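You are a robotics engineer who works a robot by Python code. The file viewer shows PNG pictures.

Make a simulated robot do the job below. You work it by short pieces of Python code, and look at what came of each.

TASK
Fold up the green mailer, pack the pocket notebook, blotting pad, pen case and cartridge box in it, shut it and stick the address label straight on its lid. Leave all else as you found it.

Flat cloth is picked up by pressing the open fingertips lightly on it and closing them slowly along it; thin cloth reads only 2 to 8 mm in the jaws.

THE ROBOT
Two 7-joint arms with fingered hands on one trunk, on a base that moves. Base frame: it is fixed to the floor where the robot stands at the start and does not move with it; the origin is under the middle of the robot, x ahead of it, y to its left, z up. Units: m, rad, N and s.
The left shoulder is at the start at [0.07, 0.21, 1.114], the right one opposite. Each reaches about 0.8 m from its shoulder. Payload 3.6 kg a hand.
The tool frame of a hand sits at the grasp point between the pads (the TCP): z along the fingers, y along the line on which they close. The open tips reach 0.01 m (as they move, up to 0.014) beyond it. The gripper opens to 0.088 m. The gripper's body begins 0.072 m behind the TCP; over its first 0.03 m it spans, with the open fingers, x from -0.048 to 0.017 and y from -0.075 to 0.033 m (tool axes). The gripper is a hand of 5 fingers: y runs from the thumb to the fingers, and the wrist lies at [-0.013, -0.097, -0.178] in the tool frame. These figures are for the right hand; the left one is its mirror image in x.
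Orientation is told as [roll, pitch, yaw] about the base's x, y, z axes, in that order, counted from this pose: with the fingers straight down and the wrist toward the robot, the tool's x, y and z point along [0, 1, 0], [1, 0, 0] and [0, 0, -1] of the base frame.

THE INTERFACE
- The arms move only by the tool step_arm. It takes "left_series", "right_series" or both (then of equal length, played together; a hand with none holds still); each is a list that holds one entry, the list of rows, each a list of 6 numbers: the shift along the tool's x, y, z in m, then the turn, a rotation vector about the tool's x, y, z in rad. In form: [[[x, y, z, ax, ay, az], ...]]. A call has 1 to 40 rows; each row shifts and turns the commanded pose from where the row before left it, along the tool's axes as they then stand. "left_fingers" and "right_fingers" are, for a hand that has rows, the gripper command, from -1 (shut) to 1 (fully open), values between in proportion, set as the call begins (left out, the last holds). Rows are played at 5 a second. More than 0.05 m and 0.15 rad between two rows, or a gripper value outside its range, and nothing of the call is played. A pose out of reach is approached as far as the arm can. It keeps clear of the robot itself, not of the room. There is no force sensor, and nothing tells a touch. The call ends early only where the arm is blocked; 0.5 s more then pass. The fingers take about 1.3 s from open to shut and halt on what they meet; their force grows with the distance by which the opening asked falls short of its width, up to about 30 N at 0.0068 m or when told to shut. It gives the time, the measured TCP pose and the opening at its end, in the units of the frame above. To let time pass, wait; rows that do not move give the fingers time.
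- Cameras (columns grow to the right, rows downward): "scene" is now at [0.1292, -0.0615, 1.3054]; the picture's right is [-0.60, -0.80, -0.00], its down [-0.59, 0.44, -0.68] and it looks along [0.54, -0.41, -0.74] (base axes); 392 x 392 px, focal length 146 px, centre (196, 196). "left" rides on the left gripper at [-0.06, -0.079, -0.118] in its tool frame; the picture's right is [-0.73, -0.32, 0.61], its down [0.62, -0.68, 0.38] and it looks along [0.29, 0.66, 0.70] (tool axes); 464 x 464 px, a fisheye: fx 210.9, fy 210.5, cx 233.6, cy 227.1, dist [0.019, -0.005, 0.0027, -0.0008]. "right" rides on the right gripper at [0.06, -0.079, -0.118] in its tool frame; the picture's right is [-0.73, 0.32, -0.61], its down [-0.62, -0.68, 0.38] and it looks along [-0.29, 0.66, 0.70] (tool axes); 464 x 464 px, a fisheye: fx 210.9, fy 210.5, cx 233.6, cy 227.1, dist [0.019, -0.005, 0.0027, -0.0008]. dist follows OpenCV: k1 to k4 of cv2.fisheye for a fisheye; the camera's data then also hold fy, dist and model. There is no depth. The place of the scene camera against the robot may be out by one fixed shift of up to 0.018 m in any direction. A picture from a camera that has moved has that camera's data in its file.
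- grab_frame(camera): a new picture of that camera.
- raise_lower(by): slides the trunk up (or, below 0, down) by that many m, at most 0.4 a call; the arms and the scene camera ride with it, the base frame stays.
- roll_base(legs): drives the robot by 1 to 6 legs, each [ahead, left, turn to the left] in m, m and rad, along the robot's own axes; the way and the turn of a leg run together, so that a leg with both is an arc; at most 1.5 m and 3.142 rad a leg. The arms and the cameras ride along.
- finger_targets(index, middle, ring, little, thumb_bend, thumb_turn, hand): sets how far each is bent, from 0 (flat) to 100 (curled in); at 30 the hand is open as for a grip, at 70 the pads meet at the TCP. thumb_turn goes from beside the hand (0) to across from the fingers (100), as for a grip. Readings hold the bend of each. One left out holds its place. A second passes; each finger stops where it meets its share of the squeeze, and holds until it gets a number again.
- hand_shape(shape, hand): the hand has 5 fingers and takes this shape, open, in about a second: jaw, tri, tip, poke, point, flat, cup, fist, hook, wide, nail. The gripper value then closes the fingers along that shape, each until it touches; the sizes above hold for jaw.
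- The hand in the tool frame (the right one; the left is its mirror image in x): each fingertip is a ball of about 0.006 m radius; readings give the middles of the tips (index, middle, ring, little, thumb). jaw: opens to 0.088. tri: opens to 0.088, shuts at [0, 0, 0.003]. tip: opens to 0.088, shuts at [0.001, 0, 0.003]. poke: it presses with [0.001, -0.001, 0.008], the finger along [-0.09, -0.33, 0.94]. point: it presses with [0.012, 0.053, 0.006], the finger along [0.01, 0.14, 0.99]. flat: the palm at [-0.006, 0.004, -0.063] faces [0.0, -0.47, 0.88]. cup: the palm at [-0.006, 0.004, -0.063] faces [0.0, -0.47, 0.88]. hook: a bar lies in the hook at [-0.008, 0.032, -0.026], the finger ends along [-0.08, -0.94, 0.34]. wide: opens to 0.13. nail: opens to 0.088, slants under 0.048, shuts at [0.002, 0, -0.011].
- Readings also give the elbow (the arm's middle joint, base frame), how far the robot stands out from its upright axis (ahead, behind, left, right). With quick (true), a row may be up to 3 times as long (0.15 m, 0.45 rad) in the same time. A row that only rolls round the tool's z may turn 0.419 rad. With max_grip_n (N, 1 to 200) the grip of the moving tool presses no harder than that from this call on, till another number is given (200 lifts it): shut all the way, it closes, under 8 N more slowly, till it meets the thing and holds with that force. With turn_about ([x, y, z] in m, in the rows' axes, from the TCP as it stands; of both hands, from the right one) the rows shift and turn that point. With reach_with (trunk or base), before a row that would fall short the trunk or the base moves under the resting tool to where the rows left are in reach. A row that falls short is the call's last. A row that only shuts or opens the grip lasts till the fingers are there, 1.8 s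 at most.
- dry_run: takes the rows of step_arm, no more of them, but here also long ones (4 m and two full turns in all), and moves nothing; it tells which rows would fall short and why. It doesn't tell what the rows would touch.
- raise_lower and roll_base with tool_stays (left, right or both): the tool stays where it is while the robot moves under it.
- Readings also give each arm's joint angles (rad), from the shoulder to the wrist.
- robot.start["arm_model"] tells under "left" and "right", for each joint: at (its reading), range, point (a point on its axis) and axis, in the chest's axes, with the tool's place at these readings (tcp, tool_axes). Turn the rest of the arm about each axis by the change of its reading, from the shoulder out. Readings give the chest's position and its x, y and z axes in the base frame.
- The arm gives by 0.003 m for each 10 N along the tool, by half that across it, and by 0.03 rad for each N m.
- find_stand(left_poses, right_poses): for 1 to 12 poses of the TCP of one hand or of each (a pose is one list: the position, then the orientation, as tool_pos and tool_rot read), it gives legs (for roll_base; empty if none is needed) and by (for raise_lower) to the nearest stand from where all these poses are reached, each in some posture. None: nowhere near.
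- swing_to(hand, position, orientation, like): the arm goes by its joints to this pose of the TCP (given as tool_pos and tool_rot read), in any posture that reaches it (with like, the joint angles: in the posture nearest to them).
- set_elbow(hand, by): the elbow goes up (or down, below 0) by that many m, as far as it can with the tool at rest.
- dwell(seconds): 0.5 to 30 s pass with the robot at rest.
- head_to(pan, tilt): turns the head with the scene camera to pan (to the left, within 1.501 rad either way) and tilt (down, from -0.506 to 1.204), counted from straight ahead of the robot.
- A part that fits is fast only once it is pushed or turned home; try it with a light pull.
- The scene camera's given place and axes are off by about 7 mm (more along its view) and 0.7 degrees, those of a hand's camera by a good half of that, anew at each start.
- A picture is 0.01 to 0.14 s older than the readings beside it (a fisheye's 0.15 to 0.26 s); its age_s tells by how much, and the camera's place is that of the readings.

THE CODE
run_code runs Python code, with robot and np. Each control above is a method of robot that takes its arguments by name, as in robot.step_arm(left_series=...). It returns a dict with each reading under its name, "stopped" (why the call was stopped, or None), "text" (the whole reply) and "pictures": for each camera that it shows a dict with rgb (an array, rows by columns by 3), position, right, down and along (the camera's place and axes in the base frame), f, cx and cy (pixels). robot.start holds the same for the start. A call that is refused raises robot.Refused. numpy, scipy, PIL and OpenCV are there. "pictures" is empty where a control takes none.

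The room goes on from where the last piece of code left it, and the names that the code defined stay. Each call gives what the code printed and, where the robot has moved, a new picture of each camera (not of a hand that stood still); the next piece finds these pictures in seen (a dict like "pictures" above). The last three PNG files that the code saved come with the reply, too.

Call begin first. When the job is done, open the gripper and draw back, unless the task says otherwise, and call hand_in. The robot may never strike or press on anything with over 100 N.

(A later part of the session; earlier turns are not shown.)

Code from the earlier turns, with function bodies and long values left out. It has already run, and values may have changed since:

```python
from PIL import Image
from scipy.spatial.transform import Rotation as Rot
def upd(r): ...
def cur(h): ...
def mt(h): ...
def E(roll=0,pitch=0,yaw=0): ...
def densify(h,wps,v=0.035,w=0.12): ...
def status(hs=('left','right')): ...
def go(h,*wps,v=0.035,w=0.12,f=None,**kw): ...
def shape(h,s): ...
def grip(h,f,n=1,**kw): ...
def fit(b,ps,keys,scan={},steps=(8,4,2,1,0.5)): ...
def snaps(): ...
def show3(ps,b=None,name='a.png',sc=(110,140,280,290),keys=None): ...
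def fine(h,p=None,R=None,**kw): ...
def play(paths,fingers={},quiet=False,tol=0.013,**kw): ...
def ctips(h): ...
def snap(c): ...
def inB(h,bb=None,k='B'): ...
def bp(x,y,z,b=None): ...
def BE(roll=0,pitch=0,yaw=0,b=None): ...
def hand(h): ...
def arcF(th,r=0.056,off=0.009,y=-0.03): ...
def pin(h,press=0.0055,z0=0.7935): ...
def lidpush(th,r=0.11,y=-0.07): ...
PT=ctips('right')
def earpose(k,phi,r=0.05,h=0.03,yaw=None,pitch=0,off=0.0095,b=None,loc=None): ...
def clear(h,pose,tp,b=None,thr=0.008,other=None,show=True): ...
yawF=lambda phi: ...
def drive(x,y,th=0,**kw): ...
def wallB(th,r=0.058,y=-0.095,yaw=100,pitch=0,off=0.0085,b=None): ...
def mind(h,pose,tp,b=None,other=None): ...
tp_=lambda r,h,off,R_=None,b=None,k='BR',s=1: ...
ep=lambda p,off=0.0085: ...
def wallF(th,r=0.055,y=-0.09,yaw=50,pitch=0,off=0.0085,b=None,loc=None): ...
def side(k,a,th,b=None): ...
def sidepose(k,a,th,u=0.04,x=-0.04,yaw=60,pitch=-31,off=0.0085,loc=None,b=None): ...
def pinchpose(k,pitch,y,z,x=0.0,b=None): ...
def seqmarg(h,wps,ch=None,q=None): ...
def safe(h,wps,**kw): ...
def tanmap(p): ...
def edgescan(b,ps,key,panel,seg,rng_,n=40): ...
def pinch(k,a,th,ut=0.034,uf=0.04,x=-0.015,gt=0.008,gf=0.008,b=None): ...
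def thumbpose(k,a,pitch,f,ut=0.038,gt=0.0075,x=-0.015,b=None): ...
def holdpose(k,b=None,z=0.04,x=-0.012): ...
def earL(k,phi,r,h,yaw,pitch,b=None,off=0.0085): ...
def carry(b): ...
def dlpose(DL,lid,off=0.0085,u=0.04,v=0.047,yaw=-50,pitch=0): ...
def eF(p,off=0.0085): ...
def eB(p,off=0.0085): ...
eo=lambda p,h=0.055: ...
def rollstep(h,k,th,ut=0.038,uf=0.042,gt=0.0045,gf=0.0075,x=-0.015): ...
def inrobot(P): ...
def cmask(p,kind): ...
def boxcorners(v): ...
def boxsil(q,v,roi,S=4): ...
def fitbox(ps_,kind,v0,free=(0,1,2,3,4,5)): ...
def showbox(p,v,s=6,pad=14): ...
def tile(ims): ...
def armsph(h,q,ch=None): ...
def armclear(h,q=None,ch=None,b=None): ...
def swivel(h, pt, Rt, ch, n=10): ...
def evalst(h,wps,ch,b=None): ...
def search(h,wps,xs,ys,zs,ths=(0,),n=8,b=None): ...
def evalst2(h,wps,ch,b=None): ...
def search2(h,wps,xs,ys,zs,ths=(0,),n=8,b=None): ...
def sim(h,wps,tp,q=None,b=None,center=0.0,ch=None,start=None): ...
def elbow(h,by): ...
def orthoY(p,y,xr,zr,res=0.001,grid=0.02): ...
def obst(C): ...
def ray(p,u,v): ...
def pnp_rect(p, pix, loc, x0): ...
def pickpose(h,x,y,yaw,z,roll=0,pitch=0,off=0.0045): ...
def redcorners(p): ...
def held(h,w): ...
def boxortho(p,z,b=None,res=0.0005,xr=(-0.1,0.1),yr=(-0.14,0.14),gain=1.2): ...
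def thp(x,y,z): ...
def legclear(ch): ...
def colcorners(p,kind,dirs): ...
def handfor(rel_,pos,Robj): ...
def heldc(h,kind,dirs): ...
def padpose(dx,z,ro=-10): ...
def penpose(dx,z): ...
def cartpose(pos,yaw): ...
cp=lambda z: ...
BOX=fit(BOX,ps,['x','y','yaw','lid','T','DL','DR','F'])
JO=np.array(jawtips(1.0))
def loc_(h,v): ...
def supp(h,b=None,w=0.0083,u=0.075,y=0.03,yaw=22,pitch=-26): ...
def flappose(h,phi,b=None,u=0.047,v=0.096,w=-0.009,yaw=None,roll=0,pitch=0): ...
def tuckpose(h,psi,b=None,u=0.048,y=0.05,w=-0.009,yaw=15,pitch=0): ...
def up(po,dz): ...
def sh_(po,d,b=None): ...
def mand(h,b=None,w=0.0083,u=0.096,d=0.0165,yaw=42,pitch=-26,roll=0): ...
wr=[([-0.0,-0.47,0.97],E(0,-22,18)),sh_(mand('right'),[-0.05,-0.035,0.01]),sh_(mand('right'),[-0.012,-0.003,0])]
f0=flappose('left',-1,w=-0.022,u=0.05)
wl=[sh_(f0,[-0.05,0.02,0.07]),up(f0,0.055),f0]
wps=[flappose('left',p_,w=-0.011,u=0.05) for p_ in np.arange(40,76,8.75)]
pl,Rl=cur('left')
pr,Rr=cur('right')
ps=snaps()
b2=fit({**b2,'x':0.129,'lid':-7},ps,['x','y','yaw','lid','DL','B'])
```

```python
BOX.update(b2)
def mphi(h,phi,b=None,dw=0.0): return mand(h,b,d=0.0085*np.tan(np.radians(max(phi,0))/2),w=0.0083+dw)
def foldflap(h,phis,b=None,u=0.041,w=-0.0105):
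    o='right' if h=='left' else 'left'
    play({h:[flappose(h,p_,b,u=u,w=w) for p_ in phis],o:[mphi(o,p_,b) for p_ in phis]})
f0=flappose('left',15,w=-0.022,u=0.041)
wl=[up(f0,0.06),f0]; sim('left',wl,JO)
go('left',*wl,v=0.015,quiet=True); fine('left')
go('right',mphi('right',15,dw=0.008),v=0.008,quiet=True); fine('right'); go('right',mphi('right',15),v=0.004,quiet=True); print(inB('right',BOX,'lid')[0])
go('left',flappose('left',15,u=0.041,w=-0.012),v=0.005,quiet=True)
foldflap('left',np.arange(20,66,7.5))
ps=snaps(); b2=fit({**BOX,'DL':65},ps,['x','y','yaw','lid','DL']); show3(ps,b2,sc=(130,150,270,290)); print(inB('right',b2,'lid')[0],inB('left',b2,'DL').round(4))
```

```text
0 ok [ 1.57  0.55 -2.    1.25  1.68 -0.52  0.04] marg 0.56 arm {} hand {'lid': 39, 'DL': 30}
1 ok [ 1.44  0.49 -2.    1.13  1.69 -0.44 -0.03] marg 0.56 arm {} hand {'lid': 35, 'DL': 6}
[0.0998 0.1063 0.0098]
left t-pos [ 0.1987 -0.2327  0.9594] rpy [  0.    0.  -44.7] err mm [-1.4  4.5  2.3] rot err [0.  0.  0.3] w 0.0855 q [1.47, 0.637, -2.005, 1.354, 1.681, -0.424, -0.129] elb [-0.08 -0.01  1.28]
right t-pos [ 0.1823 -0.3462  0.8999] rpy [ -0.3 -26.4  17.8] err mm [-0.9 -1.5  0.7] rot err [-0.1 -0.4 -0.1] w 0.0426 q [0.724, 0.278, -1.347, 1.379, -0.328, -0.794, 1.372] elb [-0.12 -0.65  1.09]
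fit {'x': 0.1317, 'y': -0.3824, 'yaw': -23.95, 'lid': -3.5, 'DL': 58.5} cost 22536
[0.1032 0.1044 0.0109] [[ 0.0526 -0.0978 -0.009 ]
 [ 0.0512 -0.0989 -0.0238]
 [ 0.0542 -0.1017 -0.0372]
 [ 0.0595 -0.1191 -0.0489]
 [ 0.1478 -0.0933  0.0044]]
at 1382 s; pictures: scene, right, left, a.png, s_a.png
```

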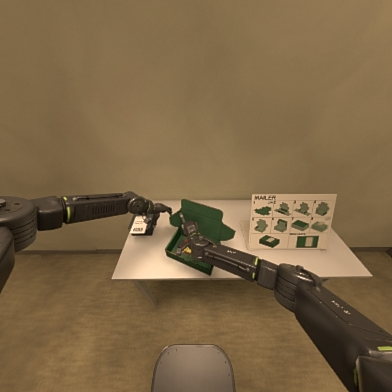

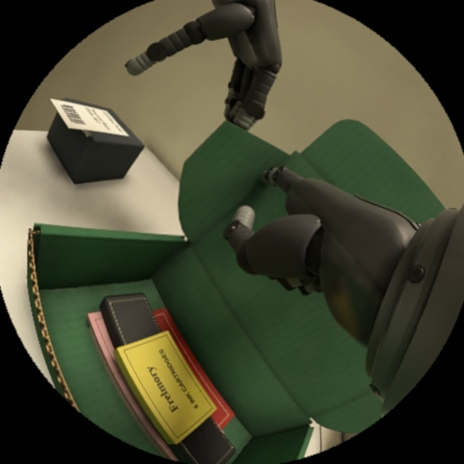

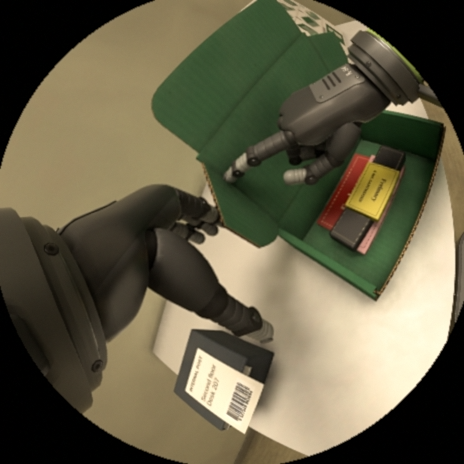

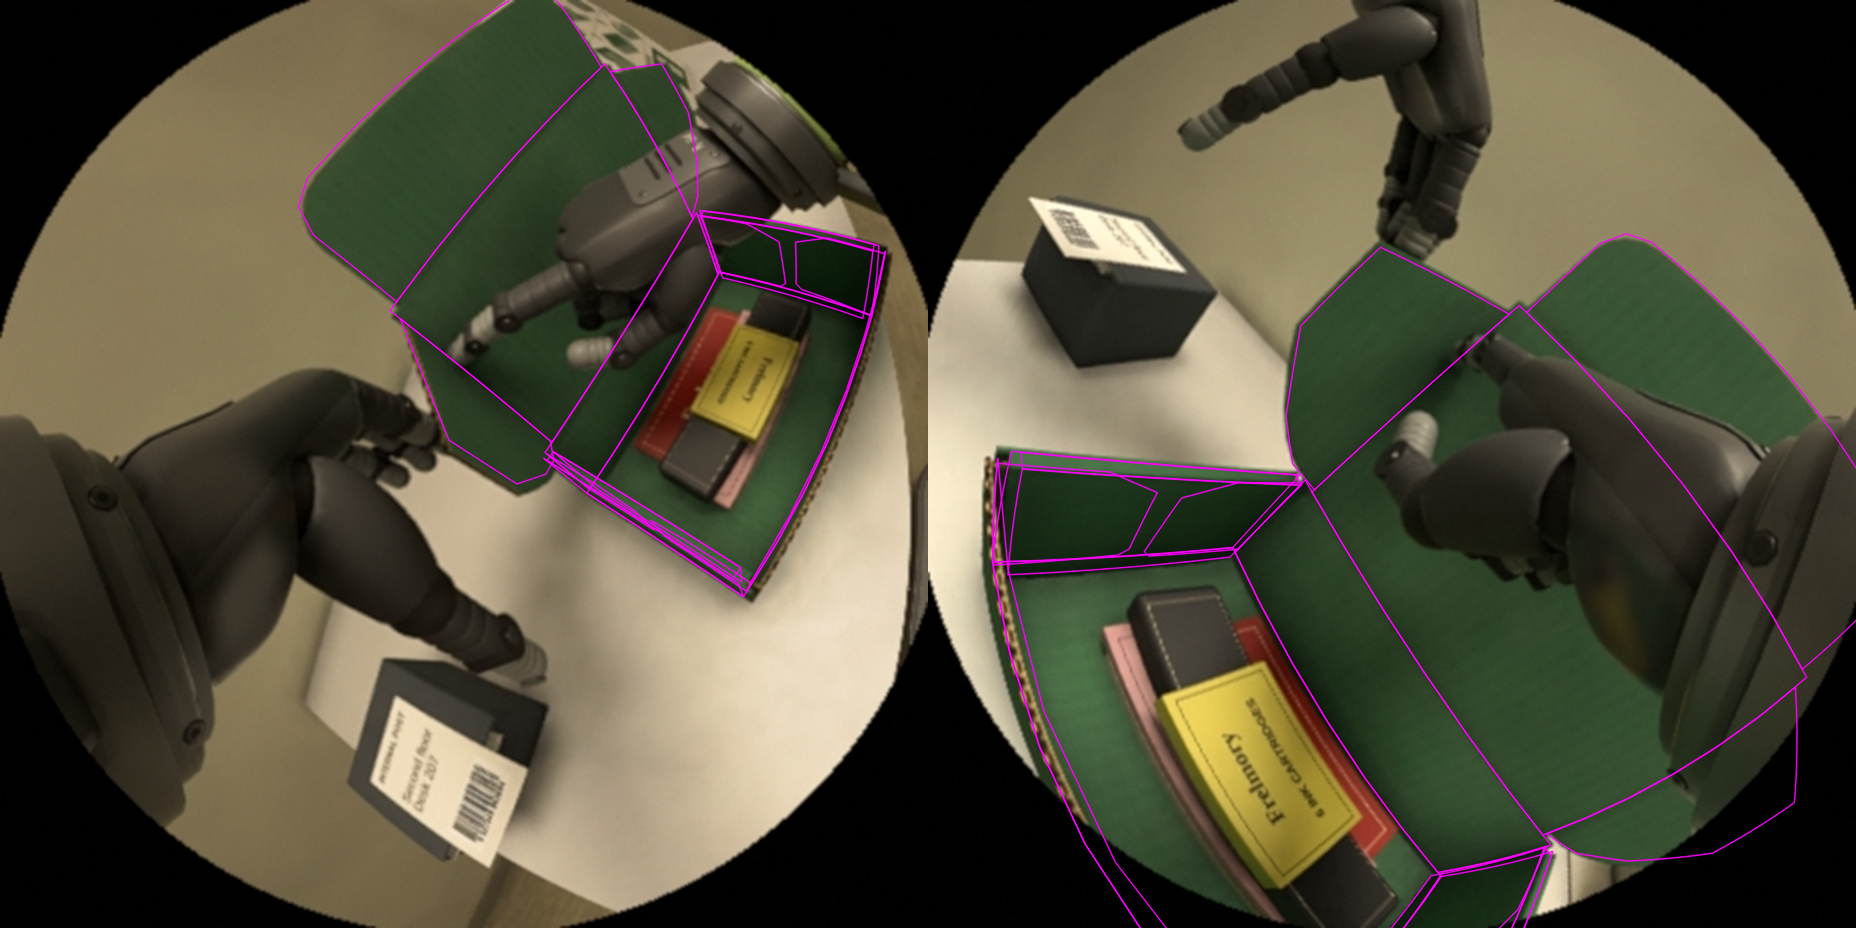

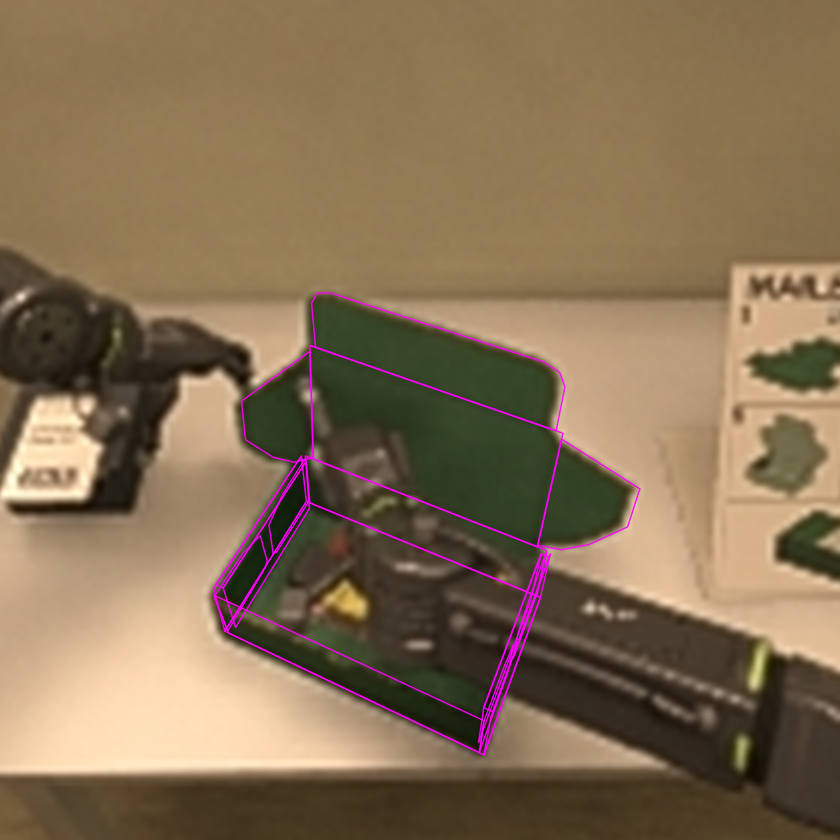

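```python
BOX.update(x=0.1295,y=-0.381,yaw=-24.0,lid=-5)
us=np.linspace(0.045,0.038,6)
play({'left':[flappose('left',p_,u=u_,w=-0.010) for p_,u_ in zip(np.linspace(64,96,6),us)],'right':[mphi('right',p_) for p_ in np.linspace(45,85,6)]})
ps=snaps(); b2=fit({**BOX,'DL':90},ps,['x','y','yaw','lid','DL']); show3(ps,b2,sc=(130,150,270,290)); print(inB('right',b2,'lid')[0],inB('left',b2,'DL').round(4))
```

```text
left t-pos [ 0.1877 -0.2503  0.9581] rpy [  0.1   0.  -49.9] err mm [-1.1  3.7  1.1] rot err [ 0.1 -0.1  0.1] w 0.085 q [1.452, 0.628, -1.977, 1.382, 1.703, -0.445, -0.216] elb [-0.08 -0.01  1.27]
right t-pos [ 0.1824 -0.3506  0.9008] rpy [ -0.1 -26.2  17.9] err mm [ 0.5 -0.8  1.5] rot err [ 0.  -0.2 -0.1] w 0.0395 q [0.724, 0.297, -1.344, 1.391, -0.314, -0.78, 1.365] elb [-0.12 -0.66  1.09]
fit {'x': 0.1445, 'y': -0.4158, 'yaw': -11.85, 'lid': -6.5, 'DL': 66.5} cost 18137
[0.0962 0.1011 0.0082] [[ 0.0561 -0.0933 -0.0112]
 [ 0.0463 -0.0962 -0.0229]
 [ 0.0435 -0.0998 -0.0362]
 [ 0.0441 -0.1177 -0.0483]
 [ 0.1454 -0.0872 -0.0388]]
at 1384 s; pictures: scene, right, left, a.png, s_a.png
```

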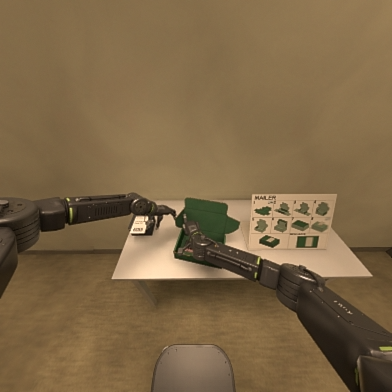

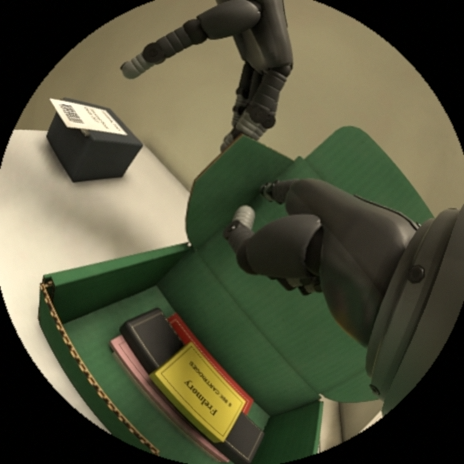

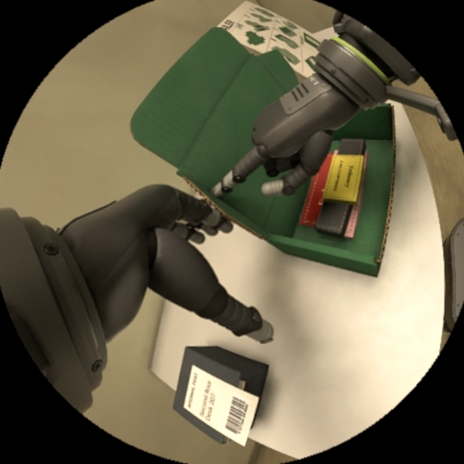

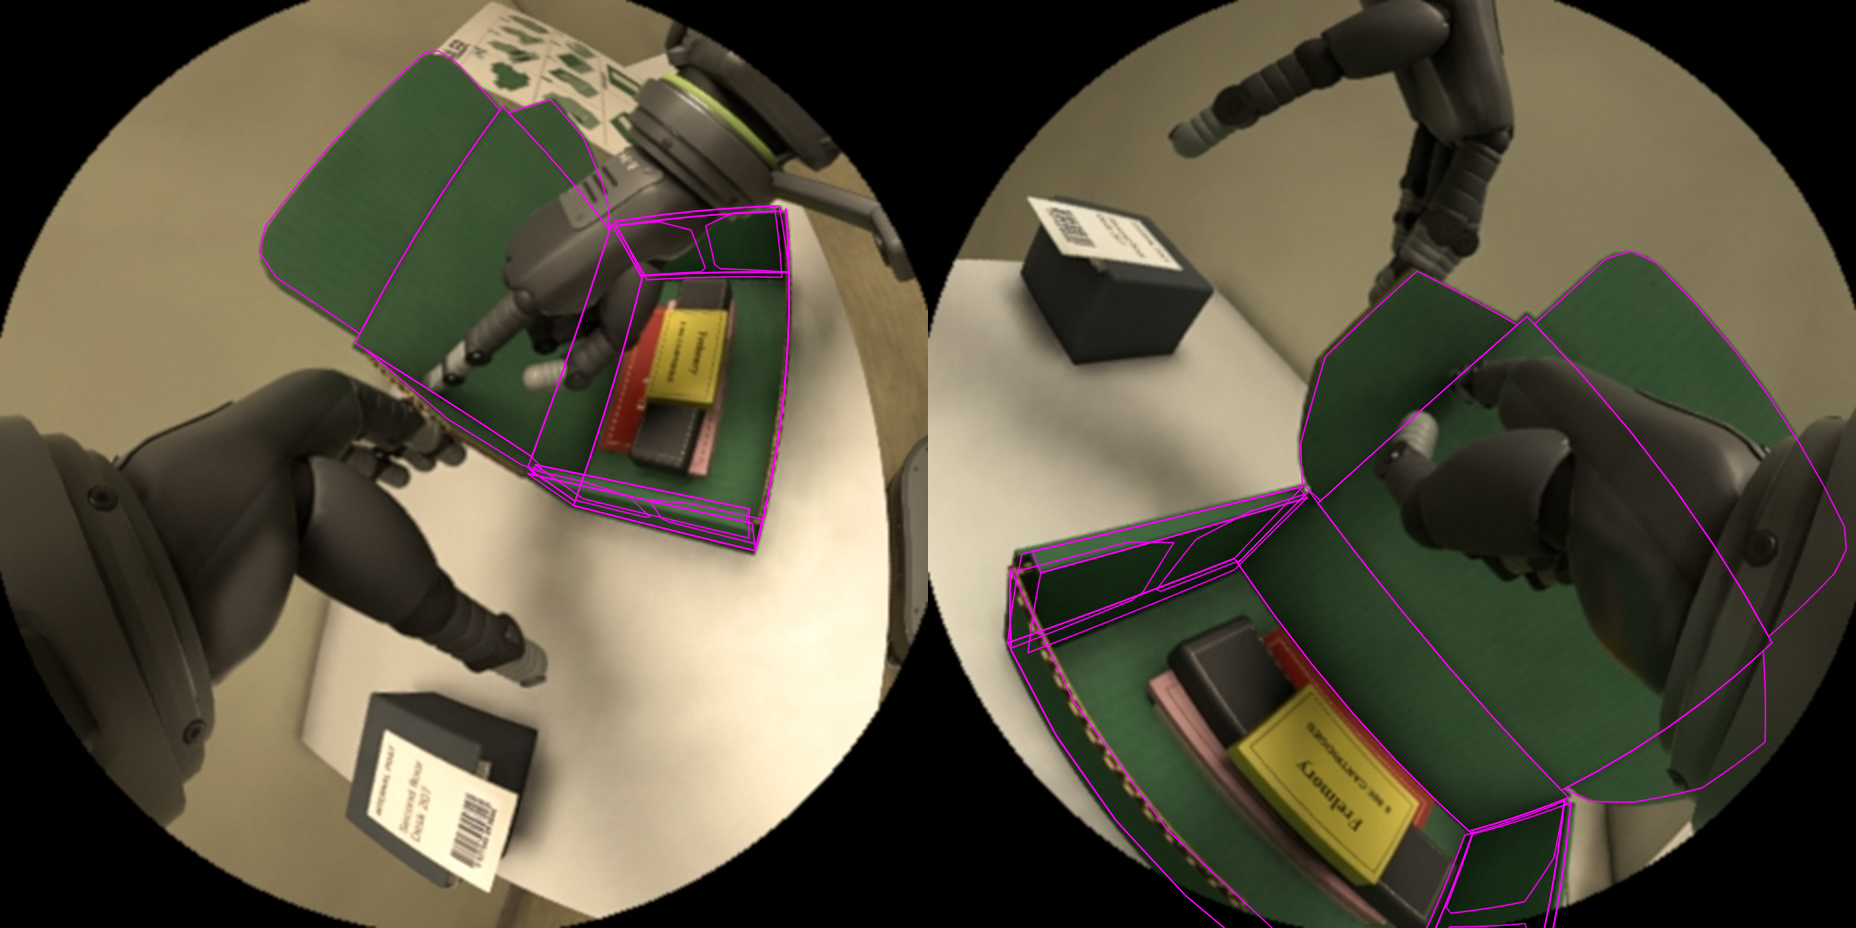

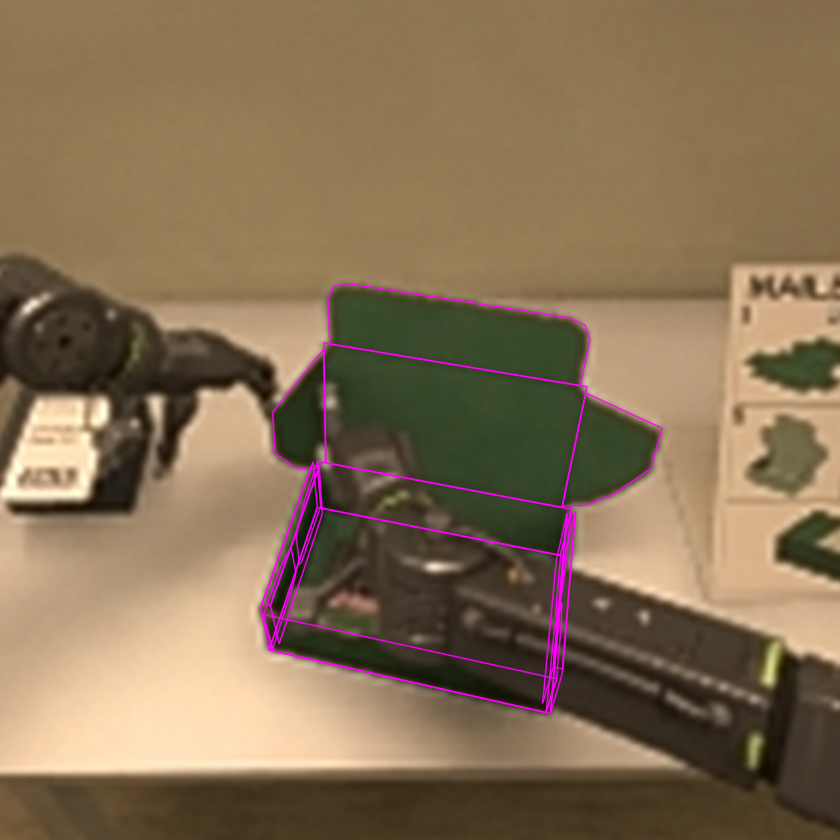

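```python
BOX.update(b2); upd(robot.dwell(seconds=8))
def slowfold(h,p0,p1,u0,u1,rate=1.2,yaw0=None,w=-0.0105):
    o='right' if h=='left' else 'left'; n=int(abs(p1-p0)/rate*5)
    A=[flappose(h,p_,u=u_,w=w) for p_,u_ in zip(np.linspace(p0,p1,n),np.linspace(u0,u1,n))]; B=[mphi(o,p_) for p_ in np.linspace(p0,p1,n)]
    # blend from the present command
    def blend(hh,P):
        pc,Rc=cur(hh); dp=pc-P[0][0]; dr=Rot.from_matrix(Rc@P[0][1].T).as_rotvec(); out=[]
        for i,(p_,R_) in enumerate(P):
            k=max(0,1-i/(0.5*n)); out.append((p_+k*dp,Rot.from_rotvec(k*dr).as_matrix()@R_))
        return out
    play({h:blend(h,A),o:blend(o,B)},quiet=True)
def look(k,guess,keys=('x','y','yaw','lid')):
    global ps
    ps=snaps(); b_=fit({**BOX,k:guess},ps,list(keys)+[k]); show3(ps,b_,sc=(130,150,270,290)); return b_
slowfold('left',67,85,0.054,0.046)
b2=look('DL',85); print(inB('right',b2,'lid')[0],inB('left',b2,'DL').round(4))
```

```text
fit {'x': 0.1691, 'y': -0.4404, 'yaw': 0.75, 'lid': -6.5, 'DL': 66.0} cost 18576
[0.0915 0.1053 0.0144] [[ 0.0529 -0.096  -0.009 ]
 [ 0.0504 -0.096  -0.0227]
 [ 0.048  -0.0995 -0.0361]
 [ 0.049  -0.1174 -0.0482]
 [ 0.1499 -0.0865 -0.0355]]
at 1409 s; pictures: scene, right, left, a.png, s_a.png
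```

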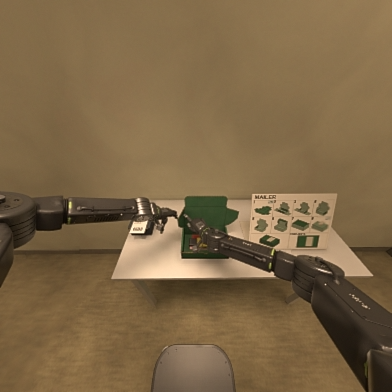

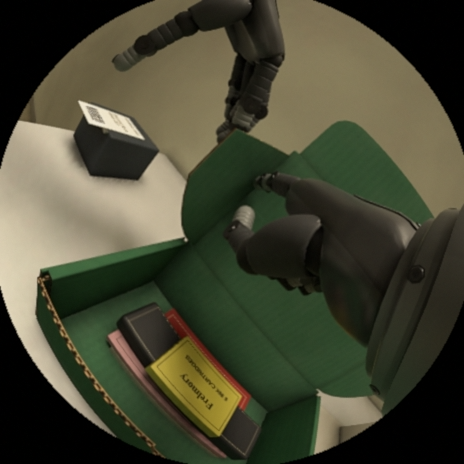

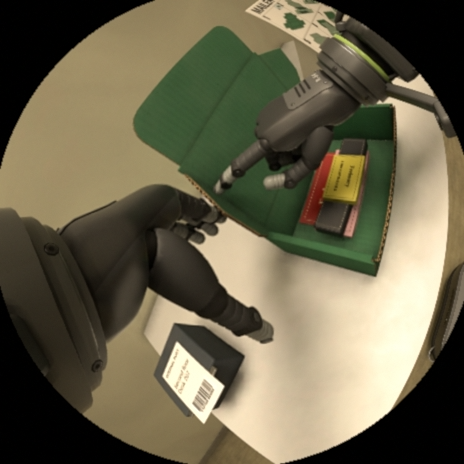

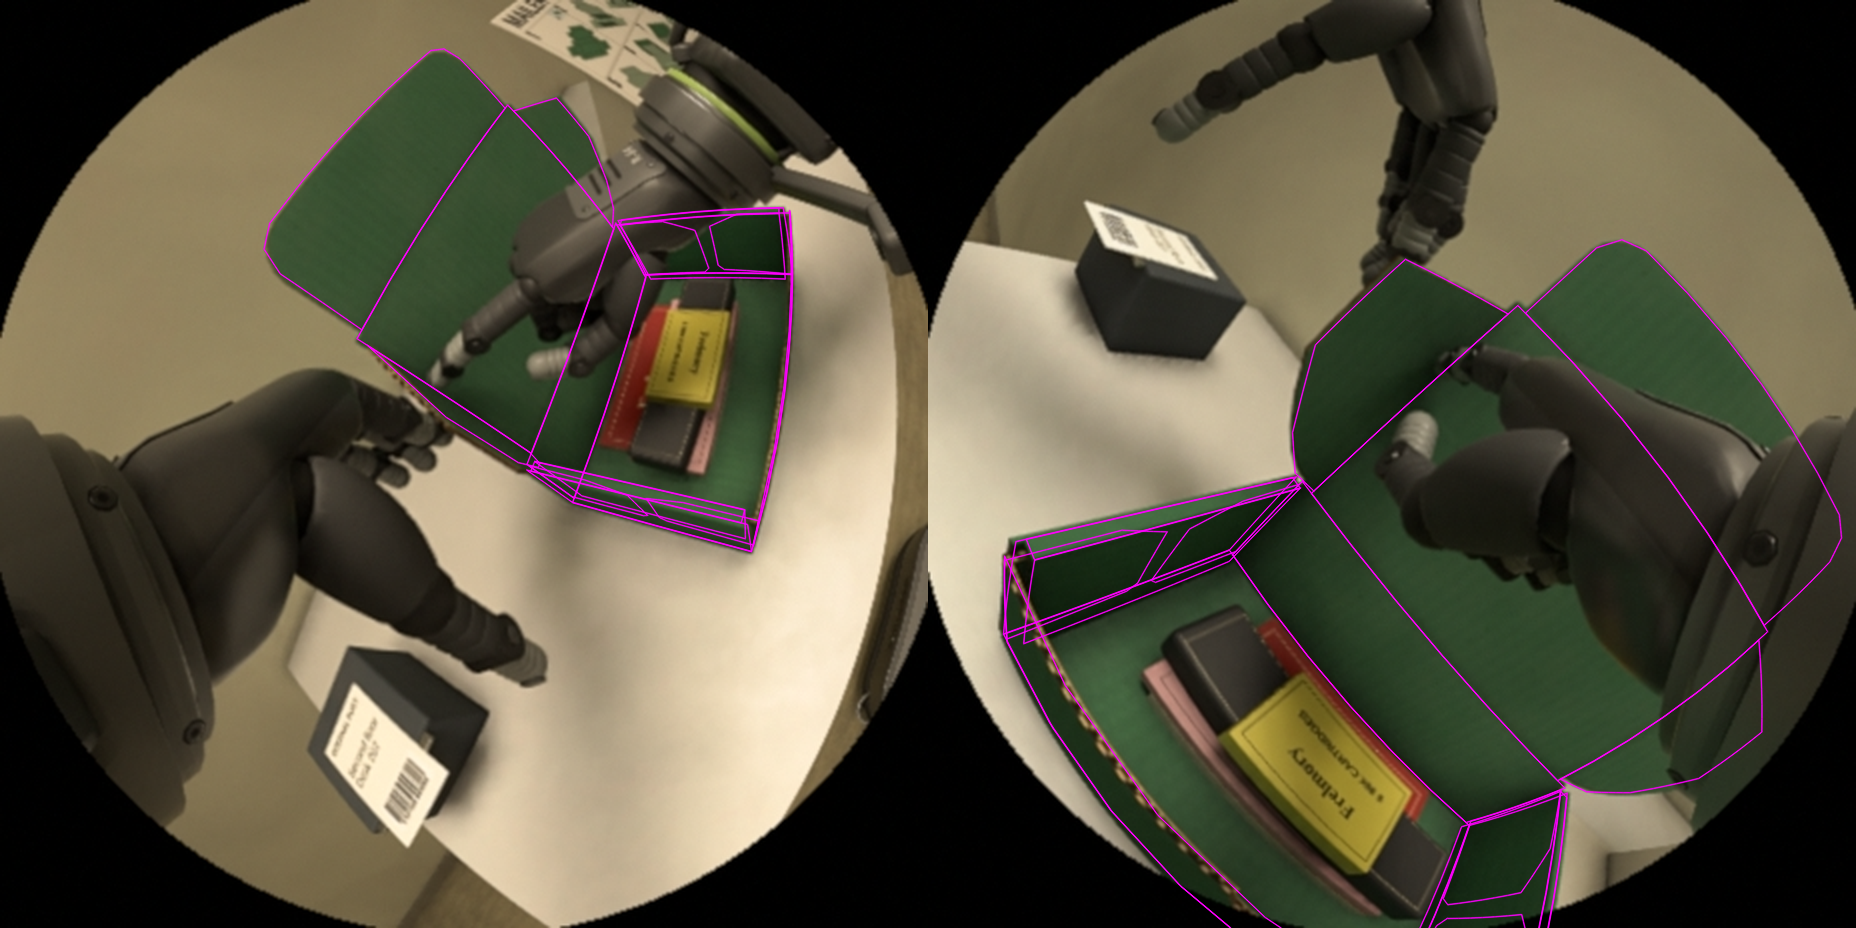

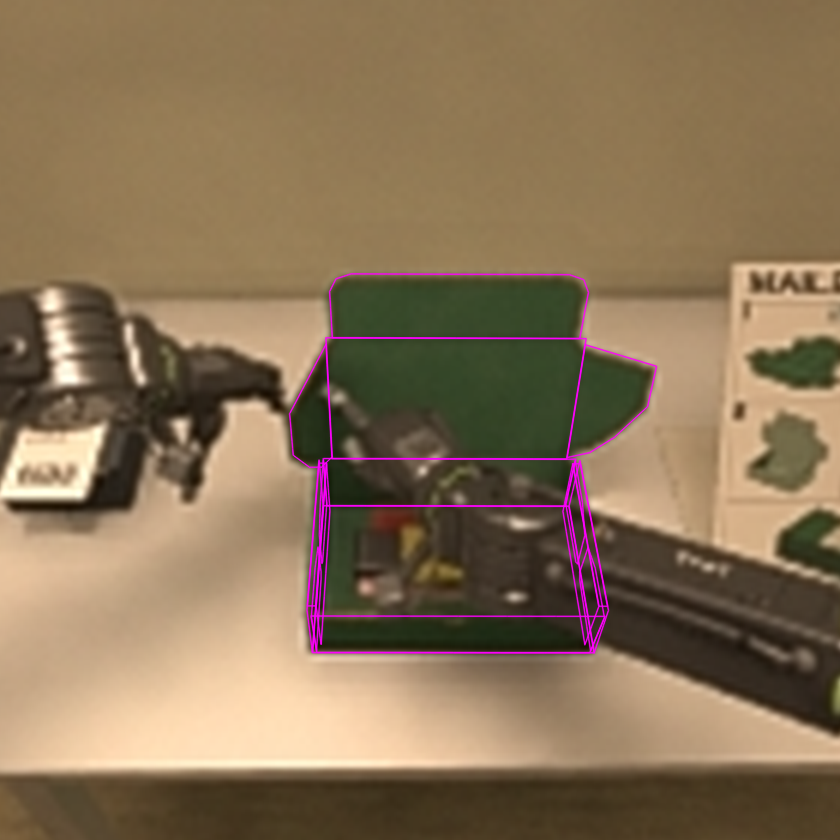

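```python
BOX.update(b2)
go('left',*[flappose('left',p_,u=0.053,w=-0.0105) for p_ in (55,45,35,25,15)],v=0.008,quiet=True)
pl,Rl=cur('left'); go('left',sh_((pl,Rl),[0.003,0.008,0.01]),sh_((pl,Rl),[0.0,0.02,0.06]),v=0.015,quiet=True)
pr,Rr=cur('right'); go('right',sh_((pr,Rr),[-0.03,-0.03,0.005]),v=0.01,quiet=True)
b2=look('DL',35)
```

```text
fit {'x': 0.1673, 'y': -0.4404, 'yaw': 0.6, 'lid': -4.0, 'DL': 46.5} cost 17599
at 1414 s; pictures: scene, right, left, a.png, s_a.png
```

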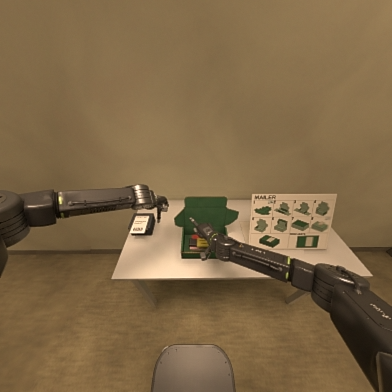

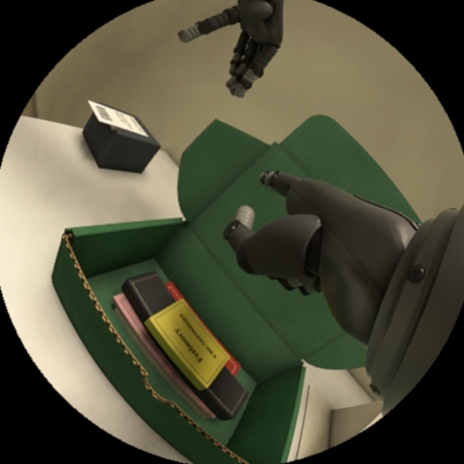

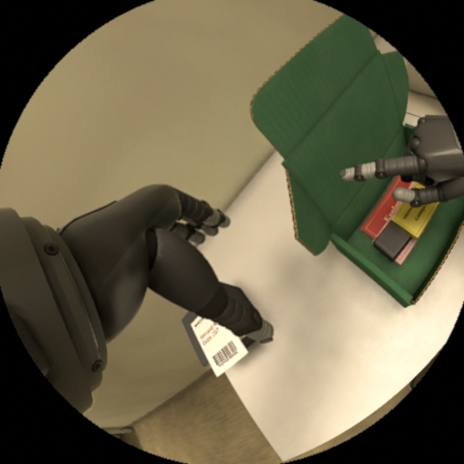

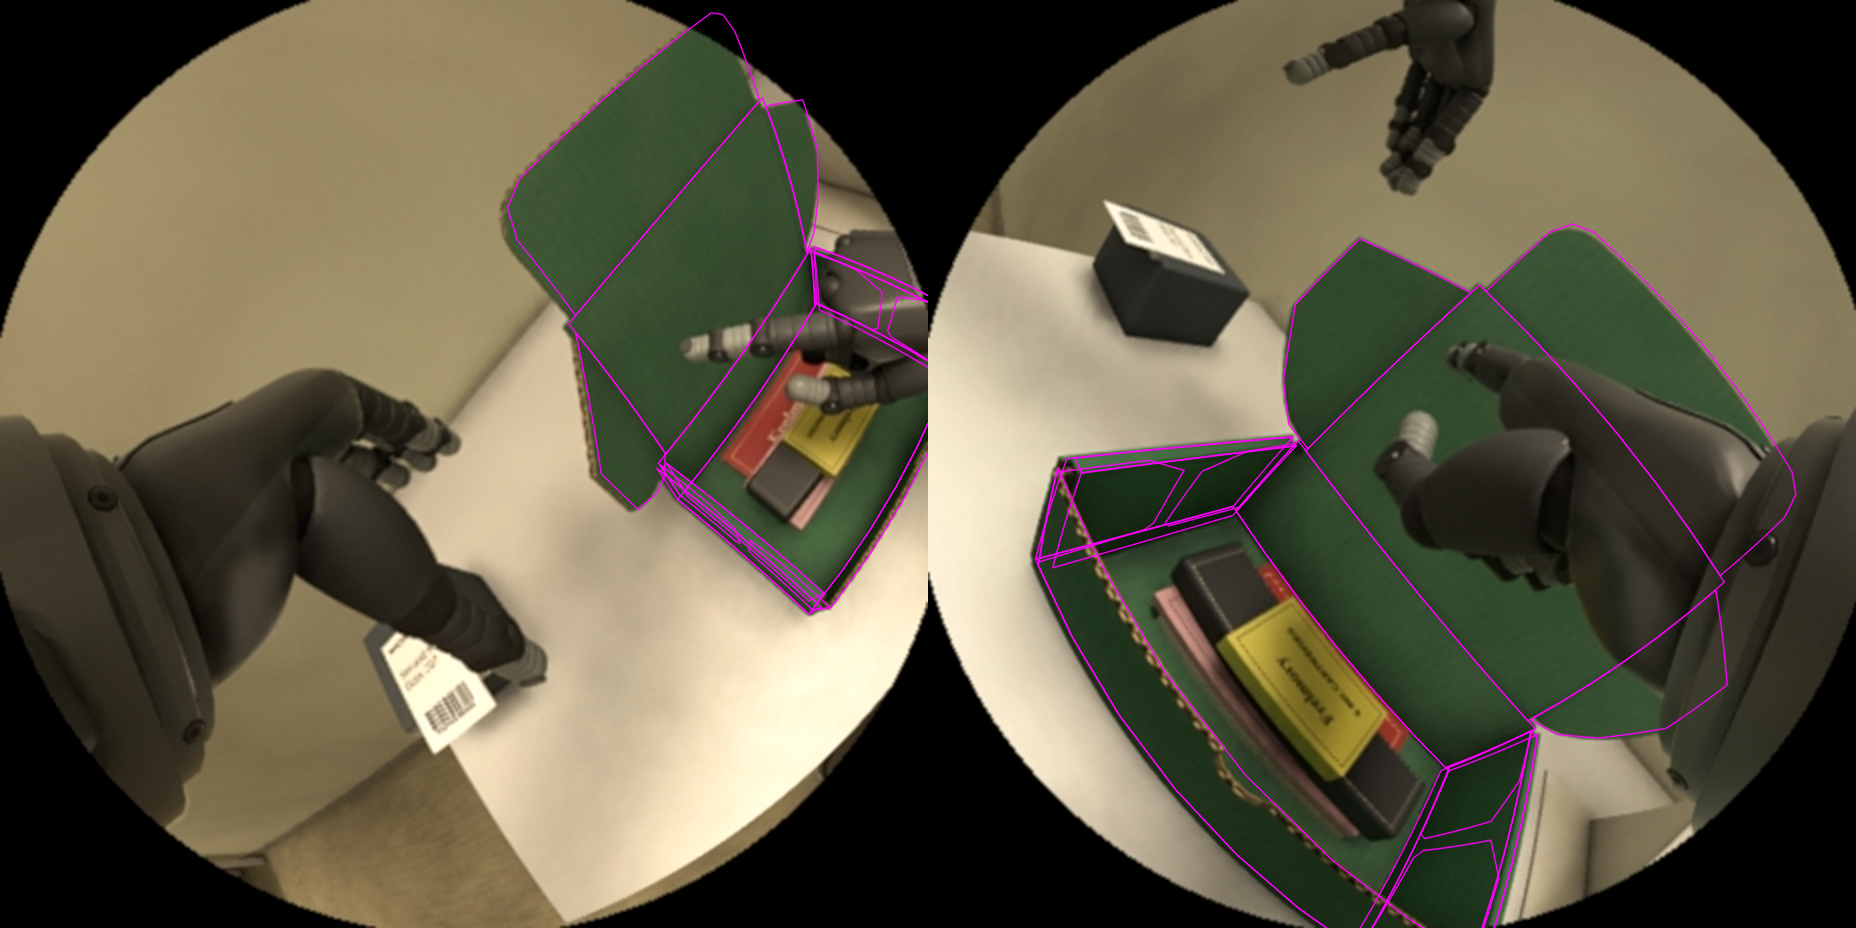

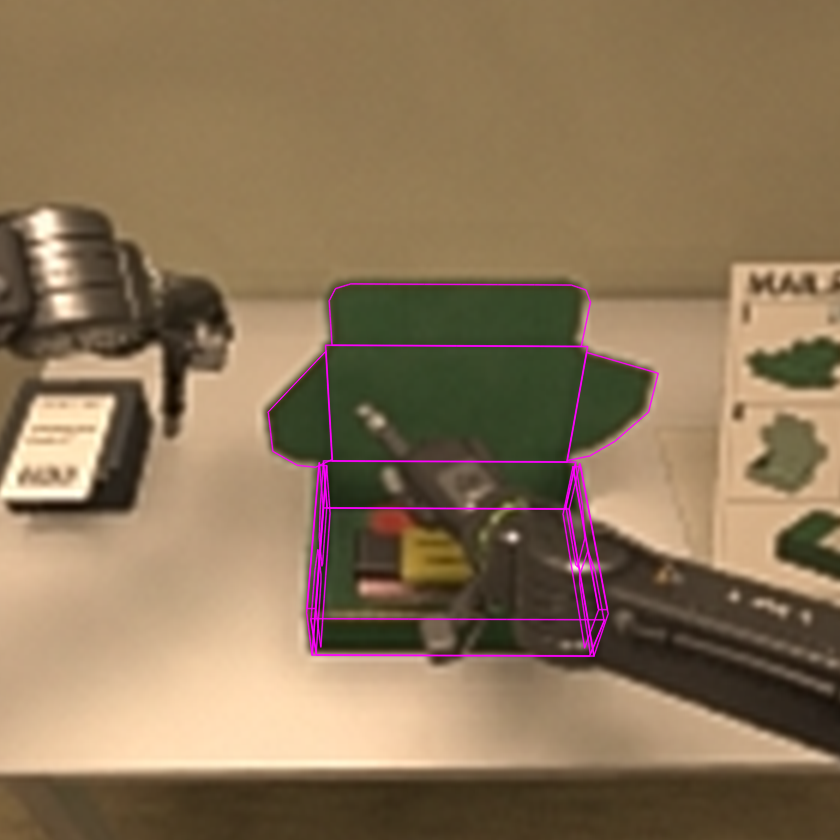

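```python
BOX.update(b2)
pr,Rr=cur('right'); go('right',sh_((pr,Rr),[-0.06,-0.02,0.03]),v=0.015,quiet=True)
shape('right','jaw'); grip('right',-0.2,n=4); tpR=ctips('right')
Image.fromarray(boxortho(ps[2],0.055,gain=1.2)).save('b.png')
def stackpin(h,z,b=None):
    s=1 if h=='right' else -1
    return (bp(-0.016,0.002,z,b),BE(s*2,0,s*80,b))
wr=[sh_(stackpin('right',0.14),[-0.02,-0.01,0]),stackpin('right',0.075)]
sim('right',wr+[stackpin('right',0.058)],tpR)
for phi in (46,70,95,120):
    bb={**BOX,'DL':phi}; print(phi,clear('left',flappose('left',phi,u=0.043,v=0.088),JO,bb,thr=0.015,other=('right',stackpin('right',0.06),tpR),show=False),clear('right',stackpin('right',0.06),tpR,bb,thr=0.02,show=False))
go('right',*wr,v=0.02,w=0.12,quiet=True); fine('right'); status(['right'])
```

```text
0 ok [ 1.65  0.31 -2.54  1.31  0.04  0.43  1.49] marg 0.03 arm {'box': 75} hand {}
1 ok [ 1.41  0.2  -2.48  0.95  0.05  0.54  1.44] marg 0.04 arm {'box': 54} hand {}
2 ok [ 1.35  0.18 -2.47  0.87  0.05  0.56  1.42] marg 0.09 arm {'box': 52} hand {'B': 39, 'lid': 39}
46 ['DL: index -5, index_tip 1, middle 12, middle_tip 13'] []
70 ['DL: index -3, index_tip 1, middle 12, middle_tip 15'] []
95 ['DL: index -1, index_tip 1, middle 8, middle_tip 13'] []
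120 ['DL: index 0, index_tip 1, middle 1, middle_tip 8'] []
right t-pos [ 0.1533 -0.4378  0.8551] rpy [ 1.8 -0.3 80.6] err mm [ 2.   0.8 -1.9] rot err [ 0.3 -0.2 -0. ] w 0.0334 q [1.353, 0.257, -2.32, 0.956, -0.229, 0.529, 1.58] elb [-0.04 -0.65  1.23]
at 1423 s; pictures: scene, right, b.png
```

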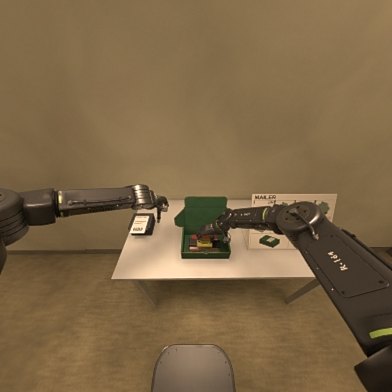

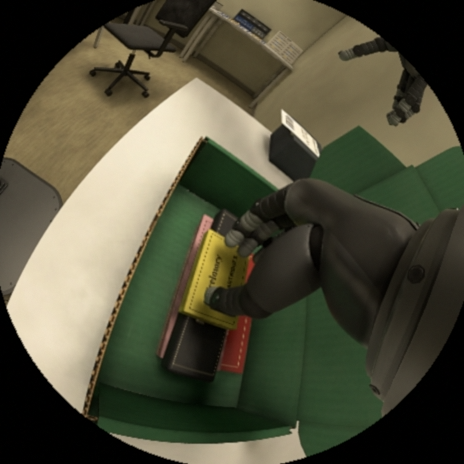

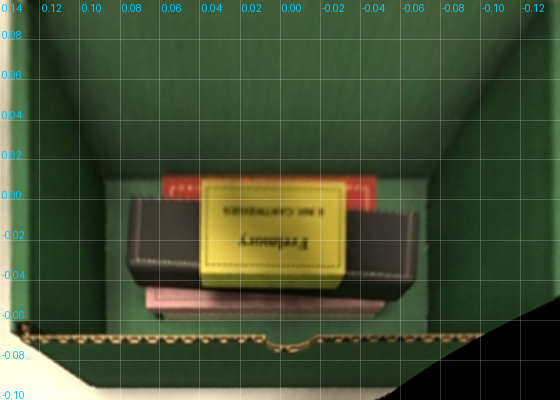

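```python
p=snap('right'); Image.fromarray(boxortho(p,0.053,gain=1.2)).save('b.png')
print(inB('right',BOX,'base').round(4))
for z in (0.068,0.064,0.061,0.058,0.055):
    go('right',sh_(stackpin('right',z),[-0.003,0,0]),v=0.004,quiet=True); err=mt('right')[0]-cur('right')[0]; print(z,(err*1000).round(1),inB('right',BOX,'base')[[0,1,2,4],2].round(4))
    if err[2]>0.0045: break
```

```text
[[-0.0152  0.0262  0.0704]
 [-0.0013  0.0243  0.0693]
 [ 0.0127  0.0229  0.0714]
 [ 0.0263  0.0225  0.0824]
 [-0.0188 -0.0206  0.0703]]
0.068 [ 0.1  1.6 -2.1] [0.0632 0.0621 0.0642 0.0631]
0.064 [-0.1  0.8 -0.5] [0.0608 0.0597 0.0618 0.0607]
0.061 [ 0.2  0.7 -2.1] [0.0562 0.0551 0.0572 0.0561]
0.058 [0.1 1.4 0.1] [0.0554 0.0551 0.0565 0.0552]
0.055 [-0.3  2.2  2.4] [0.0547 0.0543 0.0558 0.0546]
at 1426 s; pictures: scene, right, b.png
```

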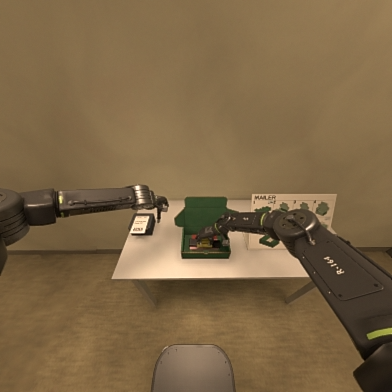

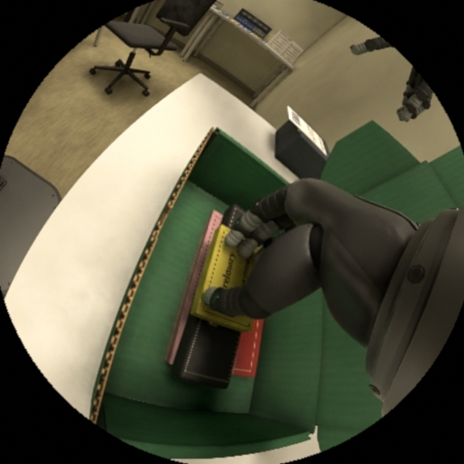

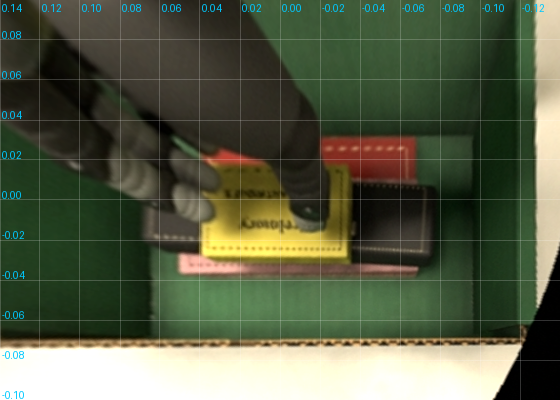

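```python
go('right',sh_(stackpin('right',0.0505),[-0.003,0,0]),v=0.003)
FV=0.088
f0=flappose('left',46,w=-0.020,u=0.040,v=FV); sim('left',[up(f0,0.06),f0],JO)
go('left',up(f0,0.06),f0,v=0.015,quiet=True); fine('left'); print(inB('left',BOX,'DL')[:2].round(4))
go('left',*[flappose('left',p_,u=0.040,w=-0.011,v=FV) for p_ in np.arange(46,97,7)],v=0.005)
b2=look('DL',90); print(inB('left',b2,'DL')[:2].round(4))
```

```text
right t-pos [ 0.1501 -0.4354  0.8395] rpy [ 1.5 -0.1 80.4] err mm [1.9 3.2 7. ] rot err [ 0.  -0.5 -0.2] w 0.0368 q [1.272, 0.236, -2.248, 0.864, -0.314, 0.559, 1.6] elb [-0.04 -0.64  1.21]
0 ok [ 1.53  0.61 -1.93  1.62  0.91 -0.77  1.07] marg 0.63 arm {} hand {'lid': 39, 'DL': 25}
1 ok [ 1.41  0.56 -1.95  1.51  0.79 -0.69  1.13] marg 0.62 arm {} hand {'lid': 35, 'DL': 5}
[[ 0.0432 -0.0858 -0.0205]
 [ 0.0471 -0.0862 -0.0342]]
left t-pos [ 0.1612 -0.2984  0.9484] rpy [  0.1   0.1 -25.3] err mm [-2.6  0.5 -0.3] rot err [ 0.1  0.  -0. ] w 0.086 q [1.422, 0.564, -1.958, 1.604, 0.787, -0.67, 1.061] elb [-0.06 -0.03  1.26]
fit {'x': 0.1778, 'y': -0.4392, 'yaw': 0.75, 'lid': 1.0, 'DL': 87.0} cost 17096
[[ 0.0472 -0.0901 -0.0046]
 [ 0.0406 -0.09   -0.0175]]
at 1433 s; pictures: scene, left, a.png, s_a.png
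```

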